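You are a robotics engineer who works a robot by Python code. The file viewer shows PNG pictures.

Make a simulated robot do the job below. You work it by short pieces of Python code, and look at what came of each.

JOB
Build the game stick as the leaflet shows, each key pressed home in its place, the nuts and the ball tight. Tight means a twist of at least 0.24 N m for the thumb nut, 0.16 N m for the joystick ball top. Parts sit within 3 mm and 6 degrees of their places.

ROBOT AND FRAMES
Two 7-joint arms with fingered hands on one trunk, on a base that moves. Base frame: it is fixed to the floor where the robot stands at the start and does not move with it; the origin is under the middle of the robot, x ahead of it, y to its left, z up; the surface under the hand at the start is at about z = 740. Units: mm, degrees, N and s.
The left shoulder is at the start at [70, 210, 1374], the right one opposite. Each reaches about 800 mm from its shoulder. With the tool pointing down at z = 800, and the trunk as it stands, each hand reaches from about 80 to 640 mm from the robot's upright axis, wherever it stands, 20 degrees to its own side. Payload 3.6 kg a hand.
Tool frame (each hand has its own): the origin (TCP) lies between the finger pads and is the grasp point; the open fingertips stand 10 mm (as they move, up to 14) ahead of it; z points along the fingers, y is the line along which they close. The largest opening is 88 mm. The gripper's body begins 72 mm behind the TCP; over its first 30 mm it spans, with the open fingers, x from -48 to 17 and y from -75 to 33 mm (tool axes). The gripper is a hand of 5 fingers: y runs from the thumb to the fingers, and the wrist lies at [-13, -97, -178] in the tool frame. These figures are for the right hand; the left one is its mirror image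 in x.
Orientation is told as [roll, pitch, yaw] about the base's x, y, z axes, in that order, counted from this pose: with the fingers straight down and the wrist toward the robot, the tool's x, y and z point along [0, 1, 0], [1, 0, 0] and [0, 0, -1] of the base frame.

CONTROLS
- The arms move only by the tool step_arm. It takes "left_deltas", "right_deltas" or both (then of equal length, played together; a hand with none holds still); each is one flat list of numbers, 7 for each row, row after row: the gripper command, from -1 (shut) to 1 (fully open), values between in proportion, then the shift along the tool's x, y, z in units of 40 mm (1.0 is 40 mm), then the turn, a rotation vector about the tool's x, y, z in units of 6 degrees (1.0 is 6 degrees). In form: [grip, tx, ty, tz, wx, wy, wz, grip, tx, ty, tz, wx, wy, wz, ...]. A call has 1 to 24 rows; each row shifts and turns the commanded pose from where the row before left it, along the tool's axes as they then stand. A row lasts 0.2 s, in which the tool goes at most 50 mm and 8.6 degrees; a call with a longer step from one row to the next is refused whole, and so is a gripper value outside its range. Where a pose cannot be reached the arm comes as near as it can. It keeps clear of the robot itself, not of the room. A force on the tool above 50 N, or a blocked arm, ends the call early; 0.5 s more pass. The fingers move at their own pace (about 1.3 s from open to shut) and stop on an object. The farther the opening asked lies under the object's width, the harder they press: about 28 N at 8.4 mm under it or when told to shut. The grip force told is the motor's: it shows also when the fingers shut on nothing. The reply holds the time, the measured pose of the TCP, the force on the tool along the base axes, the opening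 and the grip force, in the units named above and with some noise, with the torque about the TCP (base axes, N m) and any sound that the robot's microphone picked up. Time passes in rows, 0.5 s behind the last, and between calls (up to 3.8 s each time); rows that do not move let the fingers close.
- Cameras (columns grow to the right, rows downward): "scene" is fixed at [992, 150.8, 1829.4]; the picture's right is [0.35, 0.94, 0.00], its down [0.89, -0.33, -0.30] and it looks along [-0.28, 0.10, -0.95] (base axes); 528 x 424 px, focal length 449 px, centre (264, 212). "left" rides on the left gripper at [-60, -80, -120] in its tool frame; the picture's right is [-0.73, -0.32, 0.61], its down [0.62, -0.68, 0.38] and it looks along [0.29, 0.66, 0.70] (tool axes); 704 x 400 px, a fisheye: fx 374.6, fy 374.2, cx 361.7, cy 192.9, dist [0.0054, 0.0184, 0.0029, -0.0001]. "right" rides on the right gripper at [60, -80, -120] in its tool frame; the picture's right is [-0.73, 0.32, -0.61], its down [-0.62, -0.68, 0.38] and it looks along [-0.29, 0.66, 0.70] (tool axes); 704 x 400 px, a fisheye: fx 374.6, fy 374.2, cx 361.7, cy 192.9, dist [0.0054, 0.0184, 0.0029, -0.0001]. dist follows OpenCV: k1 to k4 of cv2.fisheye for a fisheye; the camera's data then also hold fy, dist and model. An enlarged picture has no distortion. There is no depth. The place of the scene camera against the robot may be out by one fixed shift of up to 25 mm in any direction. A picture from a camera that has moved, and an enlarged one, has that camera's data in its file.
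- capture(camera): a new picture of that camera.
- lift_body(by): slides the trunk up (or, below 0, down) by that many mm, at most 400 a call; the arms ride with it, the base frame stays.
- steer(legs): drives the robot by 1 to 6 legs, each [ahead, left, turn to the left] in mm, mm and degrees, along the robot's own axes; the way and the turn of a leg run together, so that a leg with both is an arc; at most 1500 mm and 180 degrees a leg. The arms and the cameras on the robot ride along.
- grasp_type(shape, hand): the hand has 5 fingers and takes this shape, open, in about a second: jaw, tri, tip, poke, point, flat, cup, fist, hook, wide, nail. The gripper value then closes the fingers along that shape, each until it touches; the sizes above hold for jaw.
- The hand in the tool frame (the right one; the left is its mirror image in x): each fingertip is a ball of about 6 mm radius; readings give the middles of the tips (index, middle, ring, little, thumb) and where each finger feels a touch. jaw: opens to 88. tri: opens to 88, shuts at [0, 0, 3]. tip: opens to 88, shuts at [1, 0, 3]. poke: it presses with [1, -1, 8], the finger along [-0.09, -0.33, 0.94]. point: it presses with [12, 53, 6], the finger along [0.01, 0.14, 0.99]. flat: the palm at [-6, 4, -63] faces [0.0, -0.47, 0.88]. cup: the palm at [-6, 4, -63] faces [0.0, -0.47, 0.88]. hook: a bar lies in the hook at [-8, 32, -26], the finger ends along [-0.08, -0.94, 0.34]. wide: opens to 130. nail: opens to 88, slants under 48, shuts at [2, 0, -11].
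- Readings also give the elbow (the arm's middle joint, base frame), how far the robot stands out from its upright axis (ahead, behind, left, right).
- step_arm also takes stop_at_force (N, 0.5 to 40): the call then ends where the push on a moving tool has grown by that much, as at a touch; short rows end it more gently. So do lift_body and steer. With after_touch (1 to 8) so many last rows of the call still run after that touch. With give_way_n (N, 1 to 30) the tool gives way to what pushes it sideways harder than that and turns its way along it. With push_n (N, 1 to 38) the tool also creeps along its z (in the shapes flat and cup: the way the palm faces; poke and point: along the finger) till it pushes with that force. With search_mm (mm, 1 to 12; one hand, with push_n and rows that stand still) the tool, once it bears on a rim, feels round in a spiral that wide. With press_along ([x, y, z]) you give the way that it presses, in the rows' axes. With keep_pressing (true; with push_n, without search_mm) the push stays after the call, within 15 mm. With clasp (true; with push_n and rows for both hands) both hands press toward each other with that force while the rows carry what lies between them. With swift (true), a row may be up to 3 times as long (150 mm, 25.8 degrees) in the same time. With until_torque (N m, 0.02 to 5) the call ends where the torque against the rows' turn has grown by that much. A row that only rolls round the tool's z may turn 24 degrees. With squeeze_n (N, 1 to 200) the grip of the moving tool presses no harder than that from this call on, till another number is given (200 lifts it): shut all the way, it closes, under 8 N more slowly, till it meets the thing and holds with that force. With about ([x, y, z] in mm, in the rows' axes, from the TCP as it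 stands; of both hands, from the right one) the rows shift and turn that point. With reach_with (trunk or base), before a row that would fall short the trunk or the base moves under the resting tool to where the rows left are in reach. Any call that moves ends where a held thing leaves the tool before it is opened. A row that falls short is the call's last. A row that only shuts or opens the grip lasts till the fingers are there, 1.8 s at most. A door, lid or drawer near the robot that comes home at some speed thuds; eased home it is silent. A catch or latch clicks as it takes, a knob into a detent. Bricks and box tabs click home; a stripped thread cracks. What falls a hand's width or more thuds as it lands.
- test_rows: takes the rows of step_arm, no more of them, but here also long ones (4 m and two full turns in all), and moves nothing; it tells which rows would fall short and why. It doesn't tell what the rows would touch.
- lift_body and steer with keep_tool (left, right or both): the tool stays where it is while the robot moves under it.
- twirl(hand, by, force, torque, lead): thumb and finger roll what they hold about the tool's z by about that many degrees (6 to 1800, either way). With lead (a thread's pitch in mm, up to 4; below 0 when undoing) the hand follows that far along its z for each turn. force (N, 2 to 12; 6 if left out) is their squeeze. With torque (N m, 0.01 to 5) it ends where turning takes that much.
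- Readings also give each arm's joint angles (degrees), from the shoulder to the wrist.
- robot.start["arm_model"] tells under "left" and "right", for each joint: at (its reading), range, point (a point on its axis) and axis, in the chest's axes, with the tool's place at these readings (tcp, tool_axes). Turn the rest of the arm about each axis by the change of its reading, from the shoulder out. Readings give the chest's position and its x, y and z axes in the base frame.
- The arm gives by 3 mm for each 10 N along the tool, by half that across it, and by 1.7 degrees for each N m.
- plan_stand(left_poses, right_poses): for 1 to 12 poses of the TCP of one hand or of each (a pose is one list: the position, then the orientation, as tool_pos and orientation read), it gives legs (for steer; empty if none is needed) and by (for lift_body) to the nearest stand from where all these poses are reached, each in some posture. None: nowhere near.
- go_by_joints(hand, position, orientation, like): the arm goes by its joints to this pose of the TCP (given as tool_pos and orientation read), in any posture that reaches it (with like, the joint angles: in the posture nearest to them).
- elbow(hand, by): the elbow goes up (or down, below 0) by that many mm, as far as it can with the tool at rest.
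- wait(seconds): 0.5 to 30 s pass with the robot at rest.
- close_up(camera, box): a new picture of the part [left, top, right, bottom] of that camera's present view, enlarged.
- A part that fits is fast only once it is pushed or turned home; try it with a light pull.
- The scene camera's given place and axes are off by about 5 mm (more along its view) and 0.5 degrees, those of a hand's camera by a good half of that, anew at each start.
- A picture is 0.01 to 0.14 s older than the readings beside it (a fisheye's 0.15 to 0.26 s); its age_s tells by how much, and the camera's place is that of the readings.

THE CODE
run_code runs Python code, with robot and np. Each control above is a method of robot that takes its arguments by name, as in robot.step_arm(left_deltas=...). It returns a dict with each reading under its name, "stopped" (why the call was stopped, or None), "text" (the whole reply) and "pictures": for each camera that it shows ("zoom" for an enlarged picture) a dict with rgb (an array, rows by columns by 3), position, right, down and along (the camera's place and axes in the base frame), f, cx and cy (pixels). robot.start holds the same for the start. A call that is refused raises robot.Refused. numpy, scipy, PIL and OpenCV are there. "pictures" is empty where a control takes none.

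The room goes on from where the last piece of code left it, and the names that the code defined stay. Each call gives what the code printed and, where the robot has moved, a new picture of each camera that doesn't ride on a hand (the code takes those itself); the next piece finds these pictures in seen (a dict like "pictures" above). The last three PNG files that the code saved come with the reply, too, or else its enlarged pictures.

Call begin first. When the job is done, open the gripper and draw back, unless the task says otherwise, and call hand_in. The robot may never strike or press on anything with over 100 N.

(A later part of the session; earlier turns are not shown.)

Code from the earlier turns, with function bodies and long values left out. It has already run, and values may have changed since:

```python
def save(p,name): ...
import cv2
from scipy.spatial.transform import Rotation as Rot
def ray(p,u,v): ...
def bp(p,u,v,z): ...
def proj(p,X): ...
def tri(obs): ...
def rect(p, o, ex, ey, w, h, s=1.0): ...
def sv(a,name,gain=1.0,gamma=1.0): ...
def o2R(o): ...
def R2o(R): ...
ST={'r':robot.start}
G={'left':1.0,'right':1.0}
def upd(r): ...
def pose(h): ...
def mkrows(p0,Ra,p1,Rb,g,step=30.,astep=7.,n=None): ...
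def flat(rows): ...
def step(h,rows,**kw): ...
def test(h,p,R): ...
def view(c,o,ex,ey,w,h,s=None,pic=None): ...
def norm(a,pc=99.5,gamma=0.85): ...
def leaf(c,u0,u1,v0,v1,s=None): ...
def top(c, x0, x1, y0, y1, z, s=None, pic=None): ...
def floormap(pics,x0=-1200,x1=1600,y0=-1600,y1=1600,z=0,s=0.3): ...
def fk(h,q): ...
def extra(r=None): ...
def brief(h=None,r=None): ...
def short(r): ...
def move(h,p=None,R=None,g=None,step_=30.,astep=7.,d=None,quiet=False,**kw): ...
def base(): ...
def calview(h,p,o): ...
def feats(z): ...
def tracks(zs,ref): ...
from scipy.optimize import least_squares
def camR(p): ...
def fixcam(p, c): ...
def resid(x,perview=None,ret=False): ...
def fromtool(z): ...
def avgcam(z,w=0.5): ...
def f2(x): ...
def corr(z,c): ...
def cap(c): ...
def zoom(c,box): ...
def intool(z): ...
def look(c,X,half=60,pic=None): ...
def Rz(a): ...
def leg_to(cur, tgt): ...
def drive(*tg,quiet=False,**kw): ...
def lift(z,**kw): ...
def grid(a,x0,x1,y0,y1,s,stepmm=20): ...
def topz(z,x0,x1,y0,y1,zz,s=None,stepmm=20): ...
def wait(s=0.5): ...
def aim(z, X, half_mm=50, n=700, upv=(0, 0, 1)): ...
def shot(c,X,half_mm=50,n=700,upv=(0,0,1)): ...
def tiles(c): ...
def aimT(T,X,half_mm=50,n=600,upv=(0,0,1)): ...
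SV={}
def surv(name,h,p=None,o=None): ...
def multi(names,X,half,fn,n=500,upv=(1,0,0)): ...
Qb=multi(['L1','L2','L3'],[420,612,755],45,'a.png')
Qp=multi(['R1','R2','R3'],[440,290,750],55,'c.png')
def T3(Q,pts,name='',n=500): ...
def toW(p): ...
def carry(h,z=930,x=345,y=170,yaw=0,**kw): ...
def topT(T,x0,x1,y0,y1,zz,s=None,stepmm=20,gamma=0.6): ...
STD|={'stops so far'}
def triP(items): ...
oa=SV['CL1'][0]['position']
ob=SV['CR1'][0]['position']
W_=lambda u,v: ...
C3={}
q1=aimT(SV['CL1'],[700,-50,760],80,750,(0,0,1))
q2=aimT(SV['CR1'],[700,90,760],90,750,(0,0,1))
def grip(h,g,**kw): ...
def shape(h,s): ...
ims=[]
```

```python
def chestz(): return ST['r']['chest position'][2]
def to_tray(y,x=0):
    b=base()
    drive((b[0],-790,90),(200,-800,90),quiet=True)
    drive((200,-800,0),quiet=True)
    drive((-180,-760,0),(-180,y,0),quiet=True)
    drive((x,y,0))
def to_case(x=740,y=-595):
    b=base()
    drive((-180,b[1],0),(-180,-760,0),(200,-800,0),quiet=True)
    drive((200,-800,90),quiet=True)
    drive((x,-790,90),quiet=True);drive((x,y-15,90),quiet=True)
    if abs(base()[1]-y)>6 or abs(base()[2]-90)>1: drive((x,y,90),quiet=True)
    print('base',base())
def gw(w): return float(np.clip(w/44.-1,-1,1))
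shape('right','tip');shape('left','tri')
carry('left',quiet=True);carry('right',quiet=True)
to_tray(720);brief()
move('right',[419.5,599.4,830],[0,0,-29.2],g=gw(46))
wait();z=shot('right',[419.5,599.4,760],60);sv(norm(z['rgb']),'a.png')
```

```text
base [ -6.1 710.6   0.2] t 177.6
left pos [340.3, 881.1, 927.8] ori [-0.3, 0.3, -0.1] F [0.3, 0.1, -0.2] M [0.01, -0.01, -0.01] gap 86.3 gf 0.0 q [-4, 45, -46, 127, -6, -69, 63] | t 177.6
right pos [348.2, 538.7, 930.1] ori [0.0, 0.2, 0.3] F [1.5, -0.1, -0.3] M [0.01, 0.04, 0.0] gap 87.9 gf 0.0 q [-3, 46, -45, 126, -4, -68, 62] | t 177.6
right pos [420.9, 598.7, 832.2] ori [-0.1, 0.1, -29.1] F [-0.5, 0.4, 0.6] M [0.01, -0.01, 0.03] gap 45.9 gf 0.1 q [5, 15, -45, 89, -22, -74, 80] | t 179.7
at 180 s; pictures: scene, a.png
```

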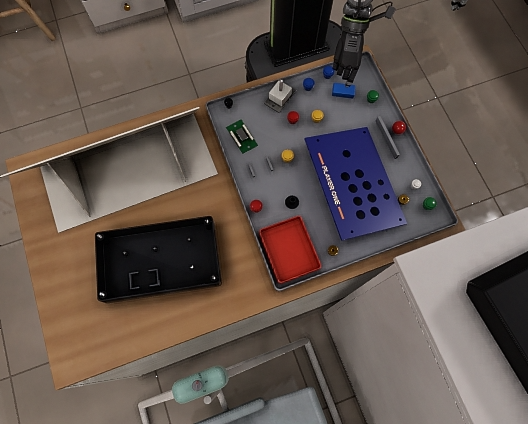

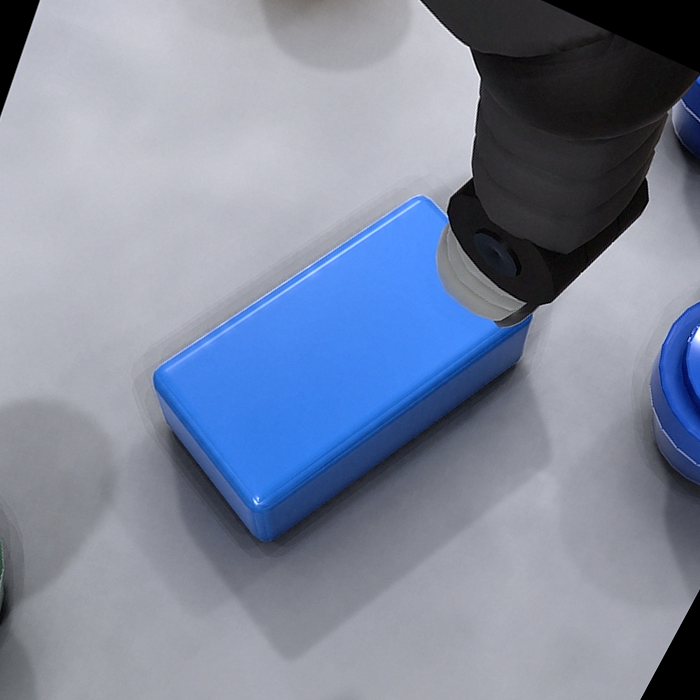

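```python
from scipy.ndimage import map_coordinates,gaussian_filter
def seg(a,b,n=None,out=None):
    a=np.array(a,float);b=np.array(b,float);L=np.linalg.norm(b-a);n=n or max(4,int(L/1.0))
    t=np.linspace(0.04,.96,n)[:,None];return a+t*(b-a),np.tile((b-a)/L,(n,1))
def circ(c,r,a0=0,a1=360,n=None):
    n=n or max(10,int(abs(a1-a0)/360*max(40,2*np.pi*r/0.8)));a=np.radians(np.linspace(a0,a1,n,endpoint=False))
    return np.array(c,float)+r*np.stack([np.cos(a),np.sin(a),0*a],-1),np.stack([-np.sin(a),np.cos(a),0*a],-1)
def cat(L): return np.vstack([l[0] for l in L]),np.vstack([l[1] for l in L])
def boxsil(cam,lo,hi,r=0.,faces=False):
    lo=np.array(lo,float);hi=np.array(hi,float);L=[]
    for k in range(3):
        i,j=[(1,2),(0,2),(0,1)][k]
        for si in(-1,1):
            for sj in(-1,1):
                a=np.zeros(3);a[i]=(hi[i]-r if si>0 else lo[i]+r);a[j]=(hi[j]-r if sj>0 else lo[j]+r);b=a.copy();a[k]=lo[k]+r;b[k]=hi[k]-r
                vi=si*(cam[i]-a[i])>r;vj=sj*(cam[j]-a[j])>r
                if vi!=vj:
                    v=cam-a;v[k]=0;e=np.zeros(3);e[k]=1;nn=np.cross(e,v);nn/=np.linalg.norm(nn)
                    if nn[i]*si+nn[j]*sj<0:nn=-nn
                    L.append(seg(a+r*nn,b+r*nn))
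                elif faces and vi and vj:
                    nn=np.zeros(3);nn[i]=si*.707;nn[j]=sj*.707;L.append(seg(a+r*nn,b+r*nn))
    return L
def xf(x):
    # x: px,py,pz, rx,ry (deg tilt about base axes), yaw
    return np.array(x[:3]),Rot.from_rotvec(np.radians([x[3],x[4],0])).as_matrix()@Rz(x[5])
def featimg(z,kind):
    a=z['rgb'].astype(np.float32)
    if callable(kind): a=kind(a)
    elif kind=='log': a=np.log(a+12)*60
    if a.ndim==2:a=a[...,None]
    return cv2.GaussianBlur(a,(0,0),1.0).reshape(a.shape)
def fit(views,model,x0,sig,kind='log',rs=(3,1.5,.8,.5),thr=1.0,masks=None,verbose=True):
    # views: list of pictures; model(cam_in_obj,extra)->(P,T); sig: prior sigma for each parameter (0 fixed); rs search radii mm
    if isinstance(views,dict):views=[views]
    x=np.array(x0,float);x0=x.copy();sig=np.array(sig,float);fr=sig>0
    F=[featimg(z,kind) for z in views]
    def pts(z,x,cam=None):
        p,R=xf(x)
        if cam is None:cam=R.T@(z['position']-p)
        P,T=model(cam,x[6:]);return P@R.T+p,T@R.T,cam
    for r in rs:
        data=[]
        for iv,(z,f) in enumerate(zip(views,F)):
            P,T,cam=pts(z,x);q=proj(z,P);t=proj(z,P+T*.1)-q;t/=np.linalg.norm(t,axis=1)[:,None]+1e-9;nrm=np.stack([-t[:,1],t[:,0]],1)
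            ppm=z['f']/np.mean((P-z['position'])@z['along']);m=max(3,int(r*ppm));s=np.arange(-m-1,m+2)
            g=0;prof=0
            for o in(-1.5,0,1.5):
                c=q[:,None]+s[None,:,None]*nrm[:,None]+o*t[:,None]
                prof=prof+np.stack([map_coordinates(f[...,k],[c[...,1],c[...,0]],order=1,mode='nearest') for k in range(f.shape[2])],-1)/3
            g=np.linalg.norm(prof[:,2:]-prof[:,:-2],axis=-1)/2/np.sqrt(f.shape[2]);s=s[1:-1]
            w=g*np.exp(-.5*(s/(m*.9))**2);k=w.argmax(1);ar=np.arange(len(k));kk=np.clip(k,1,len(s)-2)
            den=g[ar,kk-1]-2*g[ar,kk]+g[ar,kk+1];off=np.clip(.5*(g[ar,kk-1]-g[ar,kk+1])/np.where(den<-1e-6,den,-1e9),-1,1)
            H,W=f.shape[:2];ok=(k==kk)&(g[ar,k]>thr)&(q[:,0]>m)&(q[:,0]<W-m)&(q[:,1]>m)&(q[:,1]<H-m)
            e=q+(s[kk]+off)[:,None]*nrm;qi=np.clip(e.round().astype(int),0,[W-1,H-1])
            blk=cv2.dilate((z['rgb'].max(-1)==0).astype(np.uint8),np.ones((7,7)))
            blk=cv2.dilate(cv2.erode((z['rgb'].max(-1)==0).astype(np.uint8),np.ones((5,5))),np.ones((13,13)))
            ok&=blk[qi[:,1],qi[:,0]]==0
            if masks is not None and masks[iv] is not None: ok&=~masks[iv](P)
            data.append((z,cam,e,nrm,ok,ppm))
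        def res(y):
            xx=x.copy();xx[fr]=y;out=[]
            for z,cam,e,nrm,ok,ppm in data:
                P,T,_=pts(z,xx,cam)
                if len(P)!=len(e): raise RuntimeError('count')
                out.append((((proj(z,P)-e)*nrm).sum(1)/ppm)[ok])
            return np.concatenate(out)
        sc=max(.12,r/5);y=x[fr].copy()
        for it in range(8):
            e0=res(y);Jm=np.stack([(res(y+np.eye(len(y))[i]*1e-3)-e0)/1e-3 for i in range(len(y))],1)
            w=1/(1+(e0/sc)**2)**(1 if it<3 else 2)/0.5**2
            Hm=Jm.T@(Jm*w[:,None])+np.diag(1/sig[fr]**2)
            y=y-np.linalg.solve(Hm,Jm.T@(w*e0)+(y-x0[fr])/sig[fr]**2)
        x[fr]=y;e0=res(y)
    tot=sum(len(d[4]) for d in data);inl=(abs(e0)<.25).sum()
    FIT.update(inl=inl/tot,sd=np.sqrt(np.diag(np.linalg.inv(Hm))))
    if verbose:print('fit',x,'inl %d/%d'%(inl,tot),'sd',FIT['sd'])
    return x
FIT={}
def over(z,items,gamma=.7,a=None):
    a=np.ascontiguousarray(norm(z['rgb'],gamma=gamma)) if a is None else a
    for i,(model,x) in enumerate(items):
        p,R=xf(x);P,T=model(R.T@(z['position']-p),x[6:]);q=proj(z,P@R.T+p)
        for u,v in q:
            if abs(u)<5000 and abs(v)<5000:cv2.circle(a,(int(round(u*4)),int(round(v*4))),3,[(255,0,255),(0,255,0),(255,128,0)][i%3],-1,cv2.LINE_AA,2)
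    return a
def seg(a,b,n=None):
    a=np.array(a,float);b=np.array(b,float);L=np.linalg.norm(b-a);n=n or 24
    t=np.linspace(0.04,.96,n)[:,None];return a+t*(b-a),np.tile((b-a)/L,(n,1))
def mbat(cam,e):
    l,w,h=e if len(e) else BAT
    return cat(boxsil(cam,[-l/2,-w/2,0],[l/2,w/2,h],1.5))
blue=lambda a:(a[...,2]-a[...,0])/(a.sum(-1)+20)*300
xb=fit([z,Qb[0],Qb[1]],mbat,[419.5,599.4,746,0,0,60.8,58,30,18],[5,5,3,0,0,5,3,3,3],blue)
sv(np.hstack([cv2.resize(over(q,[(mbat,xb)]),(500,500)) for q in [z,Qb[0],Qb[1]]]),'a.png')
```

```text
fit [420.4  599.92 744.9    0.     0.    61.55  58.44  31.53  18.74] inl 264/432 sd [0.1  0.06 0.42 0.18 0.14 0.18 0.5 ]
at 180 s; pictures: a.png
```

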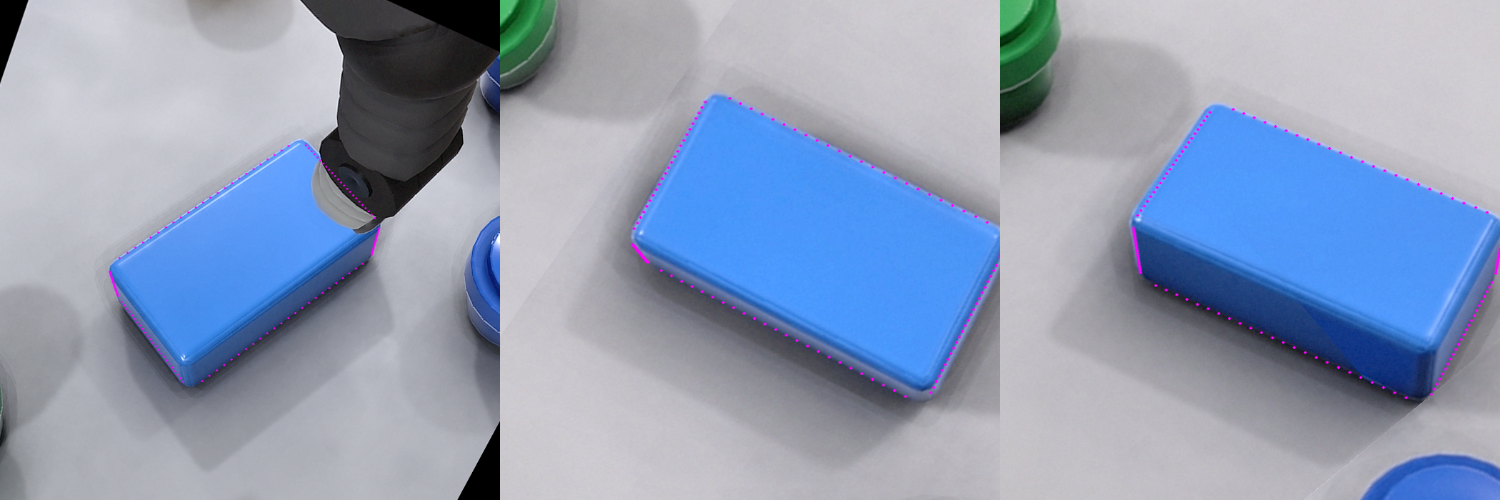

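```python
BAT=[58,30.5,18]
xb=fit(z,mbat,xb[:6],[5,5,1,0,0,5],blue)
def toolyaw(h): return ST['r'][h+'_orientation'][2]
move('right',[xb[0],xb[1],778],[0,0,xb[5]-90],step_=15)
move('right',[xb[0],xb[1],759.5],[0,0,xb[5]-90],step_=5,stop_at_force=4)
r=grip('right',-1,squeeze_n=10);brief('right');print(r['right_fingertips'])
r=move('right',d=[0,0,40],step_=8);wait();brief('right')
def inhand(h,half=45,X=(0,0,8),n=700):
    p,R=pose(h);return shot(h,p+R@np.array(X,float),half,n,upv=-R[:,2])
zi=inhand('right',50)
p=zi['tp'];xi=fit(zi,mbat,[p[0],p[1],p[2]-14.5,0,0,toolyaw('right')+90],[3,3,3,5,5,5],blue)
def rel(z,x):
    p,R=xf(x);return z['tR'].T@(p-z['tp']),z['tR'].T@R
print(rel(zi,xi)[0]);sv(over(zi,[(mbat,xi)]),'a.png')
```

```text
fit [420.2  598.54 745.3    0.     0.    60.95] inl 82/144 sd [0.15 0.23 0.63 0.48]
right pos [421.4, 601.6, 778.9] ori [-0.1, 0.1, -29.1] F [0.4, 0.1, -0.3] M [0.0, 0.01, 0.0] gap 45.9 gf 0.1 q [6, 11, -45, 75, -25, -64, 85] | t 181.6
right pos [416.9, 596.0, 758.8] ori [-0.1, -0.4, -29.1] F [-0.3, -0.1, 0.3] M [-0.01, -0.01, 0.01] gap 45.9 gf 0.1 q [6, 10, -46, 70, -27, -60, 88] | t 182.9
right pos [416.8, 595.8, 758.5] ori [-0.1, -0.4, -29.1] F [0.1, -0.2, 1.1] M [-0.02, 0.0, 0.05] gap 26.1 gf 9.2 q [6, 10, -46, 70, -27, -60, 88] | t 184.6
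  >> right_touch: [[-0.2, 15.5, 3.2], -, -, -, [0.2, -16.1, 2.3]]
[[-1.0, 19.3, 2.9], [-6.9, -3.7, -46.2], [-20.7, -6.5, -50.4], [-30.2, -7.3, -56.2], [0.3, -20.4, 1.8]]
right pos [419.4, 596.8, 795.8] ori [-0.1, -0.4, -29.3] F [0.1, -0.4, -0.9] M [-0.01, 0.01, 0.0] gap 26.1 gf 9.9 q [5, 13, -46, 81, -24, -67, 84] | t 186.1
  >> right_touch: [[-2.1, 15.7, 3.1], -, -, -, [-0.1, -16.2, 2.0]]
right pos [419.4, 596.6, 795.8] ori [-0.1, -0.5, -29.2] F [0.0, -0.4, -1.1] M [0.02, 0.0, 0.01] gap 26.1 gf 10.1 q [5, 13, -46, 81, -24, -68, 84] | t 186.6
  >> right_touch: [[-1.0, 15.9, 2.8], -, -, -, [0.1, -16.2, 1.6]]
fit [418.7  599.56 785.45  -0.57  -3.2   60.73] inl 74/144 sd [0.25 0.35 0.54 1.68 1.97 0.75]
[ 3.06 -1.01 11.19]
at 187 s; pictures: scene, a.png
```

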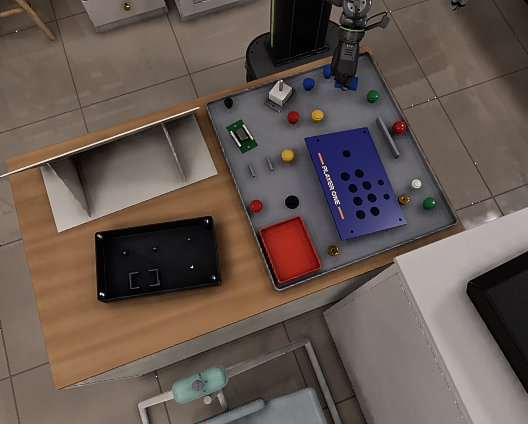

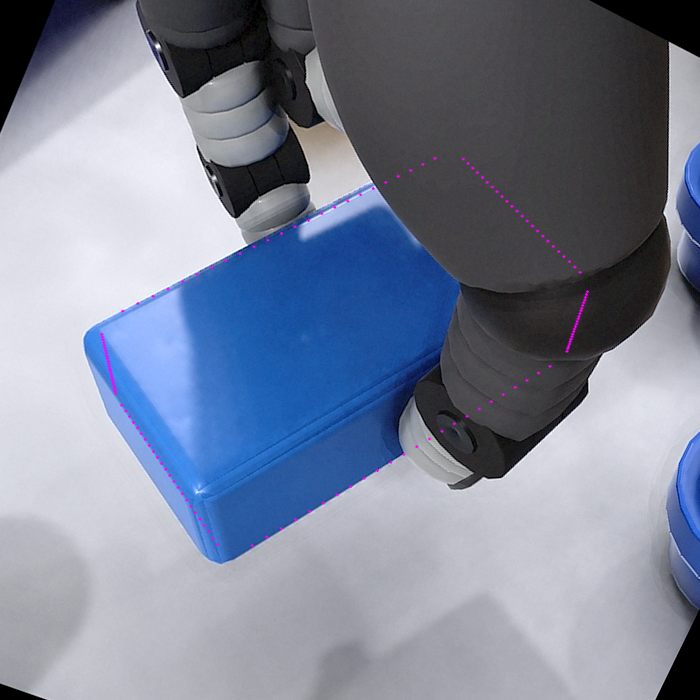

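```python
def hm(z,xmin=4):
    return lambda P:((P-z['tp'])@z['tR'])[:,0]<xmin
xi=fit(zi,mbat,[p[0]+2,p[1]+3.5,p[2]-13.5,0,0,toolyaw('right')+90],[3,3,3,5,5,5],'log',masks=[hm(zi)])
print(rel(zi,xi)[0]);sv(over(zi,[(mbat,xi)]),'a.png')
def dmove(h,d,g=None,step_=10,rot=None,pad=0,**kw):
    p0,Ra=pose(h);Rb=Ra if rot is None else Rot.from_rotvec(np.radians(rot)).as_matrix()@Ra
    rows=mkrows(p0,Ra,p0+np.array(d,float),Rb,G[h] if g is None else g,step_)
    rows+=[[rows[-1][0],0,0,0,0,0,0]]*pad
    return step(h,rows,**kw)
log=[]
def rec(d):
    P=cap('right');log.append((d,P,pose('right')[0]));
dmove('right',[0,0,25]);wait();rec([0,0,0])
for d in [[2,0,0],[2,0,0],[-2,0,0],[-2,0,0],[0,2,0],[0,-2,0],[0,-1,0],[0,1,0],[0,0,15],[0,0,-15],[0,0,-15],[0,0,15]]:
    dmove('right',d,step_=5);a=pose('right')[0];wait();rec(d);print(d,a-log[0][2],pose('right')[0]-log[0][2],log[-1][1]['raw']-log[0][1]['raw'])
sv(norm(log[0][1]['rgb']),'b.png')
```

```text
fit [420.13 600.8  783.75  -1.63  -0.16  60.49] inl 61/144 sd [0.99 0.99 2.22 2.42 3.33 0.77]
[ 4.84 -0.38 12.9 ]
[2, 0, 0] [ 3.5 -0.3 -0.8] [ 3.4 -0.5 -1.1] [ 2.4  0.1 -1.2]
[2, 0, 0] [4.2 0.6 2.1] [4.2 0.5 2.1] [ 5.2 -1.1 -0.2]
[-2, 0, 0] [ 1.9 -1.1  0.1] [ 1.8 -1.1  0.1] [ 2.4 -0.5 -0.6]
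[-2, 0, 0] [1.3 0.3 0.2] [1.2 0.3 0.2] [ 0.8 -0.7 -0.9]
[0, 2, 0] [1.2 0.9 0.4] [1.1 0.8 0.2] [1.3 0.4 0. ]
[0, -2, 0] [-1.3  0.1  0.9] [-1.3 -0.1  0.9] [ 1.3 -0.7  1.8]
[0, -1, 0] [-1.3 -0.1  0.9] [-1.2 -0.1  0.9] [ 1.3 -0.7  1.8]
[0, 1, 0] [-1.5 -0.2  0.4] [ 1.7 -1.3 -0.5] [ 0.5 -1.8  0.1]
[0, 0, 15] [-0.7 -2.2 15.7] [-0.7 -2.1 15.6] [-0.8 -2.2 14.2]
[0, 0, -15] [-1.9  0.   0.2] [-1.7  0.   0.2] [-1.1 -0.4 -0.5]
[0, 0, -15] [ -1.1   1.4 -13.3] [ -1.1   1.4 -13.2] [ -2.1   0.1 -14.9]
[0, 0, 15] [ 0.6 -0.9 -0.1] [ 0.7 -0.8  0.1] [ 0.9 -1.   0.1]
at 205 s; pictures: scene, a.png, b.png
```

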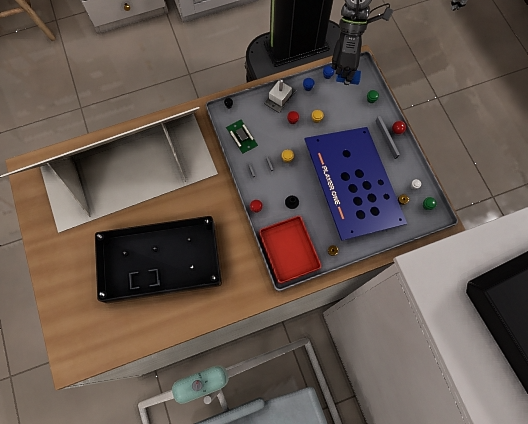

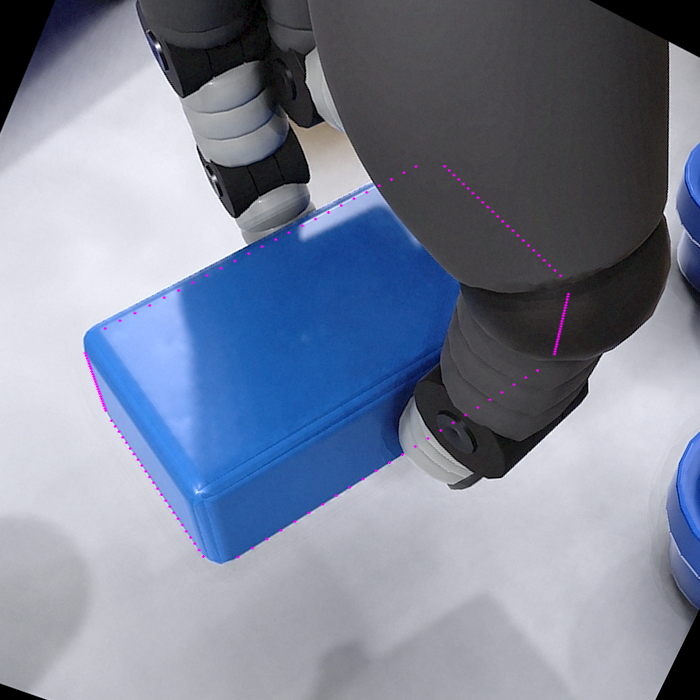

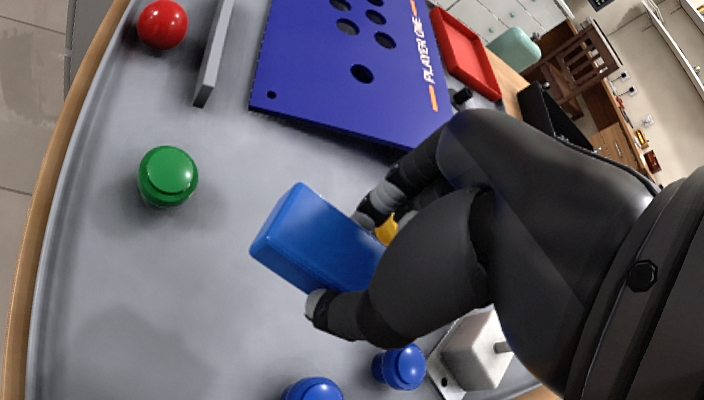

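```python
P0=log[0][1];g0=cv2.cvtColor(norm(P0['rgb']),cv2.COLOR_RGB2GRAY)
F=[((168,176),770),((162,24),761),((271,95),754),((362,74),768),((347,26),765),((385,40),772),((400,367),770),((444,382),748),((200,103),760),((432,100),781)]
X3=[bp(P0,u,v,zz) for (u,v),zz in F];uv=[f[0] for f in F]
for u,v in [(570,60),(600,40),(560,90),(640,140),(655,160),(520,45),(610,10),(660,50)]:
    X3.append(P0['position']+ray(P0,u,v)*2500);uv.append((u,v))
X3=np.array(X3);uv=np.float32(uv);cum=np.zeros(3)
for d,P,pp in log[1:]:
    g1=cv2.cvtColor(norm(P['rgb']),cv2.COLOR_RGB2GRAY);cum=cum+d
    init=proj(P,X3).astype(np.float32)
    q,st,er=cv2.calcOpticalFlowPyrLK(g0,g1,uv,init.copy(),winSize=(31,31),maxLevel=1,flags=cv2.OPTFLOW_USE_INITIAL_FLOW)
    def rr(c):
        C=dict(P0);C['position']=P0['position']+c[:3];R=Rot.from_rotvec(np.radians(c[3:])).as_matrix()
        for k in('right','down','along'):C[k]=R@P0[k]
        return (proj(C,X3)-q).ravel()
    s=least_squares(rr,np.zeros(6),loss='cauchy',f_scale=.3)
    print(cum,'true',s.x[:3],'rot',s.x[3:],'res',np.median(abs(s.fun)).round(2))
```

```text
[2. 0. 0.] true [ 2.22 -0.39 -0.28] rot [-0.    0.01 -0.  ] res 0.04
[4. 0. 0.] true [ 4.36 -0.33  1.14] rot [-0.    0.03 -0.01] res 0.09
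[2. 0. 0.] true [ 2.1  -1.11  0.55] rot [-0.    0.01 -0.01] res 0.07
[0. 0. 0.] true [ 0.45 -0.99 -0.23] rot [-0.01  0.02 -0.  ] res 0.05
[0. 2. 0.] true [0.1  0.47 0.24] rot [ 0.01 -0.02 -0.  ] res 0.04
[0. 0. 0.] true [ 0.49 -1.57  0.87] rot [-0.02  0.03 -0.01] res 0.11
[ 0. -1.  0.] true [ 0.5  -1.59  0.83] rot [-0.02  0.02 -0.01] res 0.11
[0. 0. 0.] true [ 0.14 -1.77  0.09] rot [-0.02  0.03 -0.01] res 0.07
[ 0.  0. 15.] true [-1.52 -2.11 16.15] rot [0.07 0.05 0.02] res 0.12
[0. 0. 0.] true [-1.24 -0.8   0.32] rot [-0.    0.   -0.01] res 0.06
[  0.   0. -15.] true [ -1.37  -0.83 -13.66] rot [-0.04 -0.08  0.  ] res 0.14
[0. 0. 0.] true [-0.53 -1.13  1.16] rot [-0.01  0.   -0.  ] res 0.08
at 205 s; pictures: none, as the robot has not moved
```

```python
dmove('right',[0,0,-50],step_=15)
r=dmove('right',[0,0,-20],step_=3,stop_at_force=2);brief('right')
grip('right',gw(42));dmove('right',[0,0,22]);wait()
z=shot('right',[420,599,755],50)
xb=fit(z,mbat,[420,599,745,0,0,61],[5,5,.7,0,0,5],blue,rs=(4,2,1,.5),masks=[lambda P:((P-z['tp'])@z['tR'])[:,0]<-5])
sv(over(z,[(mbat,xb)]),'a.png')
def relmove(h,z,p,R=None,**kw):
    d=np.array(p,float)-z['tp'];rot=None
    if R is not None:
        R=np.array(R,float);R=o2R(R) if R.ndim==1 else R
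        rot=np.degrees(Rot.from_matrix(R@z['tR'].T).as_rotvec())
    return dmove(h,d,rot=rot,**kw)
print(z['tp'])
```

```text
right pos [417.3, 599.5, 758.1] ori [-0.1, -0.3, -29.2] F [0.7, 0.9, -0.1] M [0.0, 0.01, 0.0] gap 26.8 gf 10.4 q [6, 10, -46, 70, -28, -60, 88] | t 207.9
  >> right_touch: [[1.1, 15.1, 2.5], -, -, -, [1.1, -17.5, 2.8]]
  >> stopped in row 7 (right hand): the force on the tool changed by as much as was asked; the commanded pose now lies on the row's line, as far along as the tool got
fit [418.62 601.74 745.01   0.     0.    60.56] inl 50/144 sd [0.35 0.32 0.64 0.57]
[416.39 598.35 779.16]
at 211 s; pictures: scene, a.png
```

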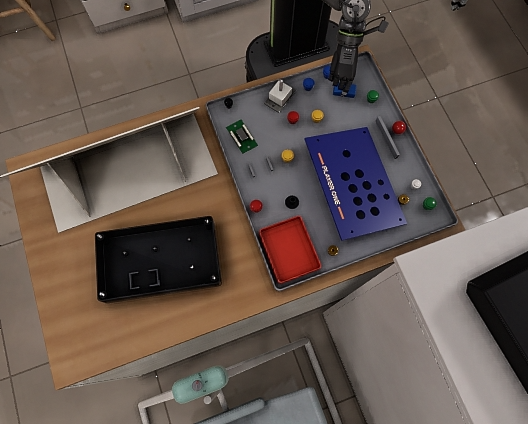

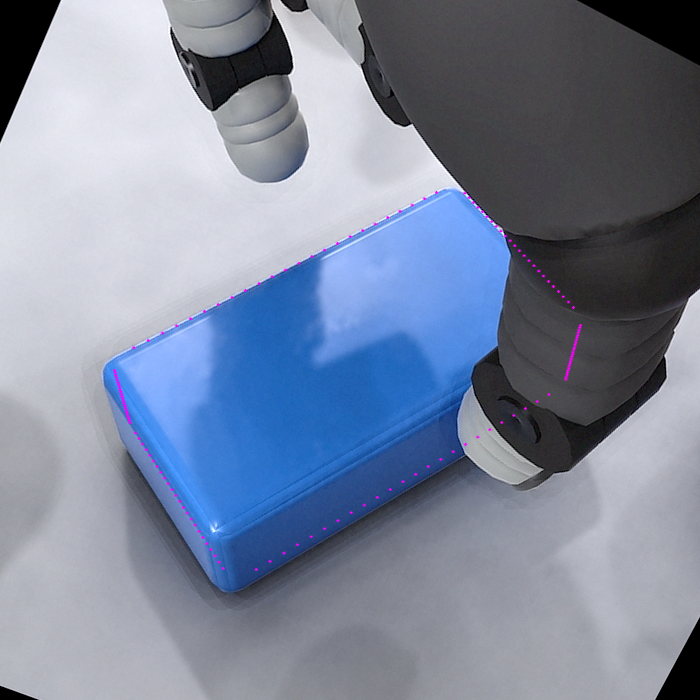

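```python
blue=lambda a:np.clip(((a[...,2]-a[...,0])/(a.sum(-1)+30)-0.04)/0.05,0,1)*100
xb=fit(z,mbat,[419,600,745,0,0,61,58,30,18],[5,5,4,0,0,5,1,1,1],blue,rs=(6,4,2,1,.5),masks=[lambda P:((P-z['tp'])@z['tR'])[:,0]<-8])
sv(over(z,[(mbat,xb)]),'a.png')
for q in Qb[:2]:
    fit(q,mbat,[420,600,745,0,0,61,58,30,18],[5,5,0.01,0,0,5,3,3,3],blue,rs=(4,2,1,.5))
xi=fit(zi,mbat,[420,600,783,0,0,61,58,30,18],[3,3,3,5,5,5,1,1,1],blue,masks=[hm(zi,0)],rs=(6,4,2,1,.5));print(rel(zi,xi)[0]);sv(over(zi,[(mbat,xi)]),'b.png')
```

```text
fit [417.49 605.56 748.16   0.     0.    59.95  58.08  30.96  18.87] inl 79/144 sd [1.1  1.13 2.8  0.56 1.   0.75 0.86]
fit [420.07 599.4  745.     0.     0.    61.12  59.91  32.2   20.38] inl 98/144 sd [0.49 0.14 0.01 0.39 0.69 0.47 2.24]
fit [420.32 600.37 745.     0.     0.    61.46  59.61  31.43  19.9 ] inl 121/144 sd [0.23 0.08 0.01 0.3  0.21 0.32 0.48]
fit [419.63 601.41 785.15  -1.43  -0.01  60.24  58.05  30.88  18.87] inl 75/144 sd [1.07 1.05 2.12 2.16 3.3  0.73 0.99 0.7  0.77]
[ 5.13 -1.11 11.48]
at 211 s; pictures: a.png, b.png
```

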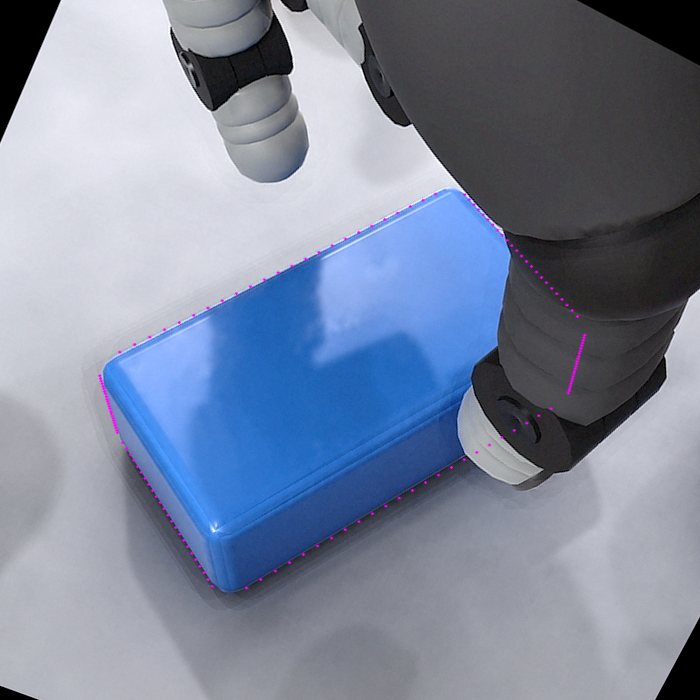

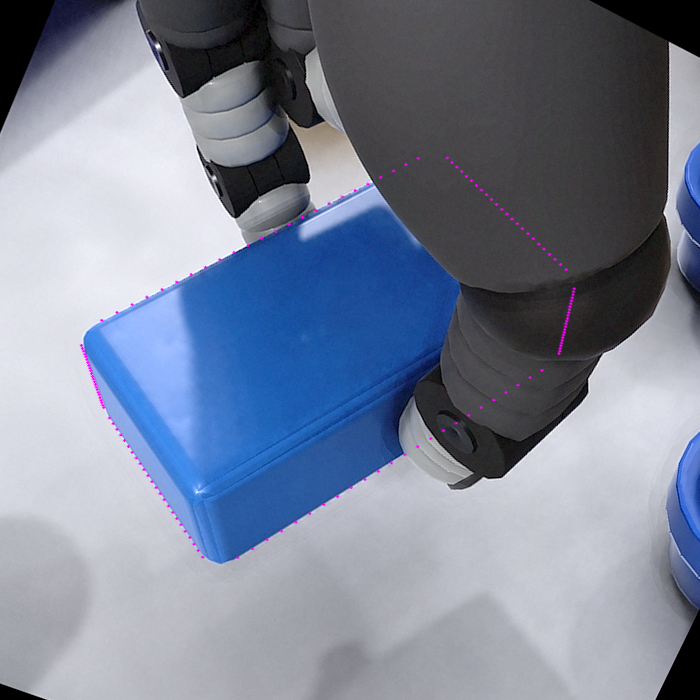

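```python
BAT=[59.7,31.7,20]
xb=fit(z,mbat,[419,603,745,0,0,60.5],[5,5,.7,0,0,5],blue,rs=(3,2,1,.5),masks=[lambda P:((P-z['tp'])@z['tR'])[:,0]<-8])
relmove('right',z,[xb[0],xb[1],xb[2]+16.5],[0,0,xb[5]-90],step_=5,pad=1)
r=grip('right',-1,squeeze_n=10);brief('right')
dmove('right',[0,0,40],step_=8);wait();brief('right')
zi=inhand('right',50);p=zi['tp']
xi=fit(zi,mbat,[p[0],p[1],p[2]-16.5,0,0,toolyaw('right')+90],[2,1,2,3,3,5],blue,masks=[hm(zi,0)],rs=(5,3,2,1,.5));print(rel(zi,xi));sv(over(zi,[(mbat,xi)]),'a.png')
HOLD={'right':rel(zi,xi)}
```

```text
fit [417.91 604.02 744.96   0.     0.    59.96] inl 68/144 sd [0.36 0.32 0.65 0.52]
right pos [419.8, 603.9, 761.2] ori [0.4, -0.3, -29.7] F [-0.1, 0.0, -0.5] M [-0.02, 0.01, -0.02] gap 27.9 gf 10.0 q [6, 9, -45, 70, -28, -61, 88] | t 214.1
  >> right_touch: [[0.0, 16.1, 3.6], -, -, -, [-0.1, -16.2, 2.4]]
right pos [418.7, 602.6, 801.6] ori [0.4, -0.3, -29.7] F [0.3, -0.3, -1.7] M [0.01, 0.0, -0.01] gap 27.9 gf 10.3 q [4, 12, -43, 82, -26, -68, 82] | t 216.2
  >> right_touch: [[0.0, 15.7, 3.4], -, -, -, [-0.3, -15.6, 2.2]]
fit [417.73 602.31 786.16   1.63   0.47  59.89] inl 54/144 sd [0.64 0.67 1.35 1.7  2.11 0.7 ]
(array([-1.03, -0.25, 15.96]), array([[ 1.  ,  0.01, -0.01],
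       [ 0.01, -1.  ,  0.03],
       [-0.01, -0.03, -1.  ]]))
at 216 s; pictures: scene, a.png
```

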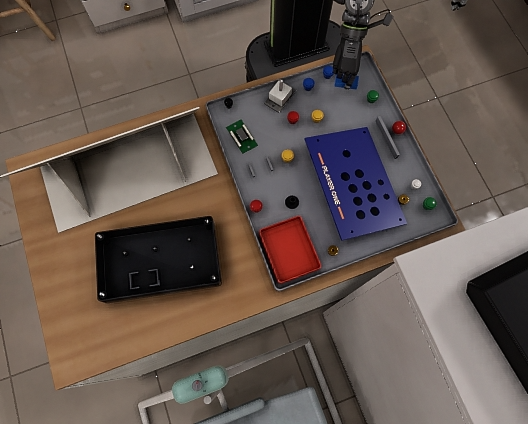

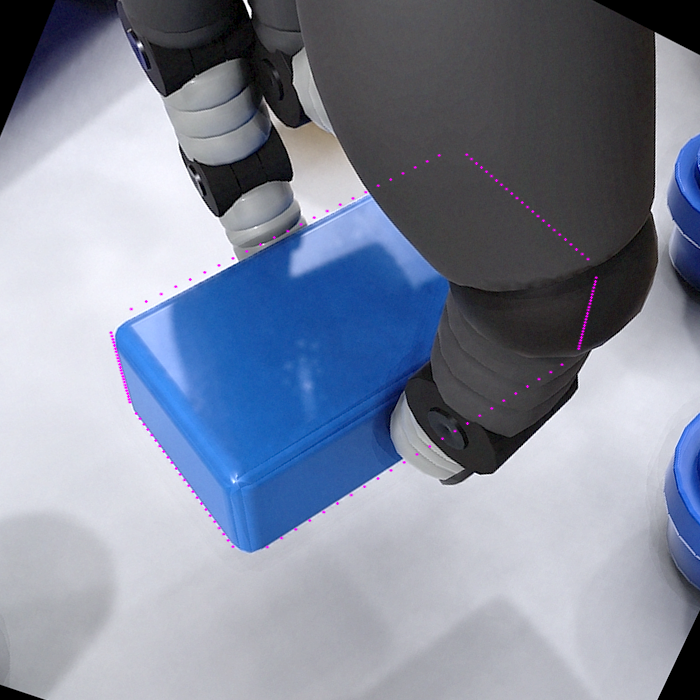

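```python
print(zi['rgb'][270:300:2,205].tolist())
print(zi['rgb'][490:520:2,330].tolist())
import inspect
FITCFG=dict(scdiv=2.0)
src='''
def fit(views,model,x0,sig,kind='log',rs=(3,1.5,.8,.5),thr=1.0,masks=None,verbose=True,xinit=None,pol=0):
    if isinstance(views,dict):views=[views]
    x0=np.array(x0,float);x=x0.copy() if xinit is None else np.array(xinit,float);sig=np.array(sig,float);fr=sig>0
    F=[featimg(z,kind) for z in views]
    BL=[cv2.dilate(cv2.erode((z['rgb'].max(-1)==0).astype(np.uint8),np.ones((7,7))),np.ones((15,15))) for z in views]
    def pts(z,x,cam=None):
        p,R=xf(x)
        if cam is None:cam=R.T@(z['position']-p)
        P,T=model(cam,x[6:]);return P@R.T+p,T@R.T,cam
    for r in rs:
        data=[]
        for iv,(z,f) in enumerate(zip(views,F)):
            P,T,cam=pts(z,x);q=proj(z,P);t=proj(z,P+T*.1)-q;t/=np.linalg.norm(t,axis=1)[:,None]+1e-9;nrm=np.stack([-t[:,1],t[:,0]],1)
            ppm=z['f']/np.mean((P-z['position'])@z['along']);m=max(3,int(r*ppm));s=np.arange(-m-1,m+2)
            prof=0
            for o in(-2,0,2):
                c=q[:,None]+s[None,:,None]*nrm[:,None]+o*t[:,None]
                prof=prof+np.stack([map_coordinates(f[...,k],[c[...,1],c[...,0]],order=1,mode='nearest') for k in range(f.shape[2])],-1)/3
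            g=np.linalg.norm(prof[:,2:]-prof[:,:-2],axis=-1)/2/np.sqrt(f.shape[2]);s=s[1:-1]
            w=g*np.exp(-.5*(s/(m*1.0))**2);k=w.argmax(1);ar=np.arange(len(k));kk=np.clip(k,1,len(s)-2)
            den=g[ar,kk-1]-2*g[ar,kk]+g[ar,kk+1];off=np.clip(.5*(g[ar,kk-1]-g[ar,kk+1])/np.where(den<-1e-6,den,-1e9),-1,1)
            H,W=f.shape[:2];vis=(q[:,0]>m)&(q[:,0]<W-m)&(q[:,1]>m)&(q[:,1]<H-m)
            e=q+(s[kk]+off)[:,None]*nrm;qi=np.clip(e.round().astype(int),0,[W-1,H-1])
            vis&=BL[iv][qi[:,1],qi[:,0]]==0
            if masks is not None and masks[iv] is not None: vis&=~masks[iv](P)
            ok=vis&(k==kk)&(g[ar,k]>thr)
            data.append((z,cam,e,nrm,ok,ppm,vis))
        def res(y):
            xx=x.copy();xx[fr]=y;out=[]
            for z,cam,e,nrm,ok,ppm,vis in data:
                P,T,_=pts(z,xx,cam)
                out.append((((proj(z,P)-e)*nrm).sum(1)/ppm)[ok])
            return np.concatenate(out)
        sc=max(.12,r/2.5);y=x[fr].copy()
        for it in range(6):
            e0=res(y);Jm=np.stack([(res(y+np.eye(len(y))[i]*1e-3)-e0)/1e-3 for i in range(len(y))],1)
            w=1/(1+(e0/sc)**2)/0.5**2
            Hm=Jm.T@(Jm*w[:,None])+np.diag(1/sig[fr]**2)
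            y=y-np.linalg.solve(Hm,Jm.T@(w*e0)+(y-x0[fr])/sig[fr]**2)
        x[fr]=y;e0=res(y)
    tot=sum(d[6].sum() for d in data);inl=(abs(e0)<.25).sum()
    FIT.update(inl=inl/max(tot,1),n=inl,sd=np.sqrt(np.diag(np.linalg.inv(Hm))))
    if verbose:print('fit',x,'inl %d/%d'%(inl,tot),'sd',FIT['sd'])
    return x
'''
exec(src)
x0=[p[0],p[1],p[2]-15.5,0,0,toolyaw('right')+90,58,30,18];sg=[2,1,2,3,3,5,.01,1,1]
xi=fit(zi,mbat,x0,sg,blue,masks=[hm(zi,0)],rs=(5,3,2,1))
xi=fit(zi,mbat,x0,sg,'log',masks=[hm(zi,0)],rs=(1.2,.8,.5),xinit=xi);print(rel(zi,xi)[0]);sv(over(zi,[(mbat,xi)]),'a.png')
for q in Qb[:2]:
    x0=[420,600,745,0,0,61,58,30,18];sg=[5,5,0.01,0,0,5,3,3,3]
    x=fit(q,mbat,x0,sg,blue,rs=(4,2,1),verbose=False);fit(q,mbat,x0,sg,'log',rs=(1.2,.8,.5),xinit=x)
```

```text
[[110, 111, 116], [112, 113, 118], [112, 113, 119], [111, 112, 119], [120, 124, 138], [25, 38, 66], [21, 38, 74], [11, 32, 69], [12, 33, 74], [9, 32, 73], [7, 30, 70], [9, 32, 74], [8, 31, 73], [8, 31, 72], [8, 31, 72]]
[[11, 29, 65], [12, 29, 65], [11, 28, 64], [12, 29, 64], [9, 28, 62], [12, 30, 64], [10, 28, 63], [20, 33, 61], [79, 85, 99], [85, 87, 94], [87, 88, 95], [87, 89, 95], [86, 88, 94], [86, 88, 94], [87, 88, 93]]
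fit [417.94 603.29 787.29   0.22  -0.5   60.44  58.    30.79  19.04] inl 71/72 sd [0.6  0.63 1.35 1.53 1.95 0.64 0.01 0.53 0.62]
fit [417.96 603.18 787.24   0.35  -0.62  60.56  58.    30.58  18.93] inl 71/72 sd [0.6  0.63 1.36 1.55 1.97 0.66 0.01 0.53 0.62]
[-0.15 -0.47 14.88]
fit [420.23 599.4  745.     0.     0.    61.41  59.15  31.31  19.66] inl 97/118 sd [0.31 0.12 0.01 0.28 0.48 0.39 1.58]
fit [420.   600.19 745.     0.     0.    61.4   58.79  29.96  20.34] inl 130/131 sd [0.2  0.06 0.01 0.29 0.17 0.28 0.42]
at 216 s; pictures: a.png
```

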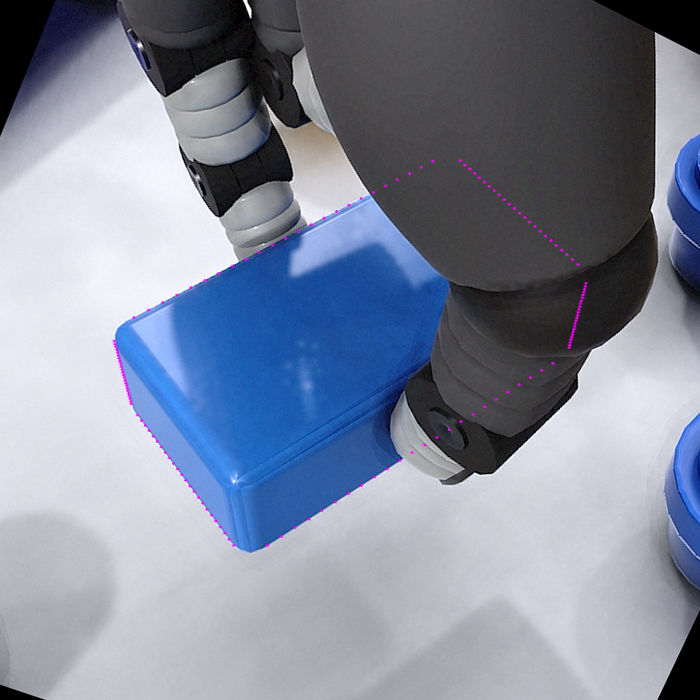

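```python
BAT=[58.3,30.2,19.7]
HOLD['right']=rel(zi,xi)
dmove('right',[0,0,100],step_=25)
carry('right',quiet=True)
drive((-50,710,0),(-50,200,0))
move('left',[451,295.4,880],[0,0,11.8],g=gw(46))
move('left',[451,295.4,800],[0,0,11.8]);wait()
def rectedge(l,w,z,c=(0,0),n=16):
    a=np.array([[-l/2,-w/2],[l/2,-w/2],[l/2,w/2],[-l/2,w/2]])+c
    return [seg([*a[i],z],[*a[(i+1)%4],z],n) for i in range(4)]
PCB=[88,46,71,2.9,32,18,13.6]
def mpcb(cam,e):
    l,w,hs,hr,cl,cw,ch=e if len(e) else PCB
    return cat(rectedge(l,w,1.6,n=24)+[circ([s*hs/2,0,1.6],hr,n=24) for s in(-1,1)]+rectedge(cl,cw,ch,n=10))
z=shot('left',[451,295.4,750],60)
for q in [Qp[0],Qp[2],z]:
    x=fit(q,mpcb,[451,295.4,745,0,0,11.8]+PCB,[3,3,.01,0,0,3,2,2,2,1,2,2,2],'log',rs=(3,2,1,.6))
sv(over(z,[(mpcb,x)]),'a.png')
```

```text
base [-54.8 201.7  -0.9] t 223.6
  >> right_touch: [[-0.2, 16.6, 3.1], -, -, -, [-1.9, -16.7, 2.6]]
left pos [447.8, 293.5, 880.5] ori [-0.2, 0.0, 11.5] F [0.7, -0.1, 0.0] M [0.0, 0.0, -0.03] gap 45.7 gf 0.0 q [17, 17, -46, 88, -7, -68, 62] | t 225.5
  >> right_touch: [[0.0, 16.0, 2.7], -, -, -, [0.2, -16.2, 2.1]]
left pos [454.2, 294.0, 800.1] ori [0.0, 0.1, 12.0] F [0.0, 0.7, -0.3] M [-0.02, 0.0, 0.0] gap 45.9 gf 0.2 q [18, 11, -47, 67, -13, -52, 67] | t 226.8
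  >> right_touch: [[-0.2, 16.2, 2.9], -, -, -, [0.4, -15.9, 2.2]]
fit [451.03 294.95 745.     0.     0.    10.62  90.41  48.27  72.02   2.86  33.64  17.67  14.21] inl 158/184 sd [0.07 0.07 0.01 0.13 0.16 0.18 0.27 0.09 0.23 0.24 0.29]
fit [451.93 295.28 745.     0.     0.    10.61  90.02  48.62  72.21   3.24  33.88  17.9   13.4 ] inl 166/184 sd [0.07 0.07 0.01 0.13 0.16 0.17 0.24 0.09 0.28 0.29 0.23]
fit [451.88 295.27 745.     0.     0.    10.77  90.36  46.73  71.38   3.25  33.79  17.8   13.66] inl 138/184 sd [0.07 0.08 0.01 0.14 0.18 0.21 0.33 0.1  0.26 0.29 0.26]
at 227 s; pictures: scene, a.png
```

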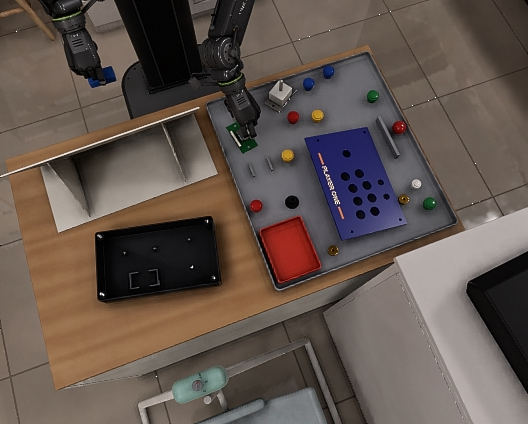

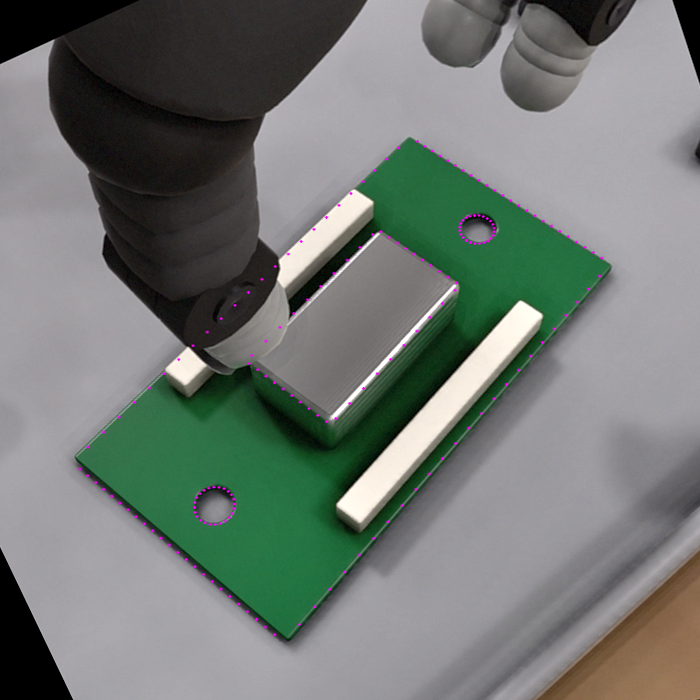

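```python
PCB=[90,47.5,72,3.0,34,18,13.7]
x=fit(z,mpcb,[451.9,295.3,745,0,0,10.7],[3,3,.5,0,0,3],'log',rs=(1.5,1,.6))
relmove('left',z,[x[0],x[1],x[2]+26],[0,0,x[5]],step_=10,pad=1)
dmove('left',[0,0,-13.5],step_=4,stop_at_force=4);brief('left')
r=grip('left',-1,squeeze_n=10);brief('left');print(r['left_fingertips'])
dmove('left',[0,0,35],step_=8);wait();brief('left')
zi=inhand('left',60);p=zi['tp']
def hml(z,f): return lambda P:f((P-z['tp'])@z['tR'])
xi=fit(zi,mpcb,[p[0],p[1],p[2]-12.5,0,0,toolyaw('left')],[2,1,2,3,3,5],'log',rs=(3,2,1,.5));print(rel(zi,xi));sv(over(zi,[(mpcb,xi)]),'a.png')
```

```text
fit [451.69 295.1  745.34   0.     0.    10.47] inl 128/184 sd [0.1  0.12 0.23 0.15]
left pos [452.1, 295.7, 758.4] ori [0.4, 0.1, 10.5] F [0.3, 0.7, -0.6] M [0.02, 0.02, 0.01] gap 45.9 gf 0.0 q [19, 8, -47, 54, -17, -43, 70] | t 229.6
  >> right_touch: [[-1.1, 16.4, 3.0], -, -, -, [0.1, -15.7, 2.1]]
left pos [451.9, 295.7, 758.1] ori [0.4, 0.1, 10.5] F [-0.3, 0.0, 0.0] M [0.05, 0.0, 0.01] gap 28.5 gf 10.0 q [19, 8, -47, 54, -17, -43, 70] | t 231.3
  >> left_touch: [[-7.1, 16.3, 3.1], [7.8, 16.0, 2.6], -, -, [-0.3, -17.8, 3.5]]
  >> right_touch: [[0.4, 16.0, 3.3], -, -, -, [0.4, -16.3, 2.1]]
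[[-6.8, 20.1, 3.1], [7.9, 19.4, 3.5], [20.4, -6.1, -51.8], [30.3, -6.2, -56.9], [0.2, -22.2, 2.7]]
left pos [452.2, 295.1, 794.2] ori [0.4, 0.1, 10.5] F [0.5, 0.3, 0.2] M [0.01, -0.01, 0.03] gap 28.4 gf 10.6 q [18, 12, -48, 66, -13, -51, 67] | t 233.4
  >> left_touch: [[-7.0, 15.8, 2.1], [7.5, 16.2, 3.4], -, -, [0.0, -18.3, 3.3]]
  >> right_touch: [[-0.9, 15.5, 2.6], -, -, -, [0.6, -16.2, 1.8]]
fit [451.77 295.31 779.88  -0.8   -0.91  11.27] inl 106/184 sd [0.17 0.23 0.4  0.49 0.36 0.21]
(array([ 0.27, -0.71, 14.83]), array([[ 0.01,  1.  ,  0.02],
       [ 1.  , -0.01, -0.01],
       [-0.01,  0.02, -1.  ]]))
at 233 s; pictures: scene, a.png
```

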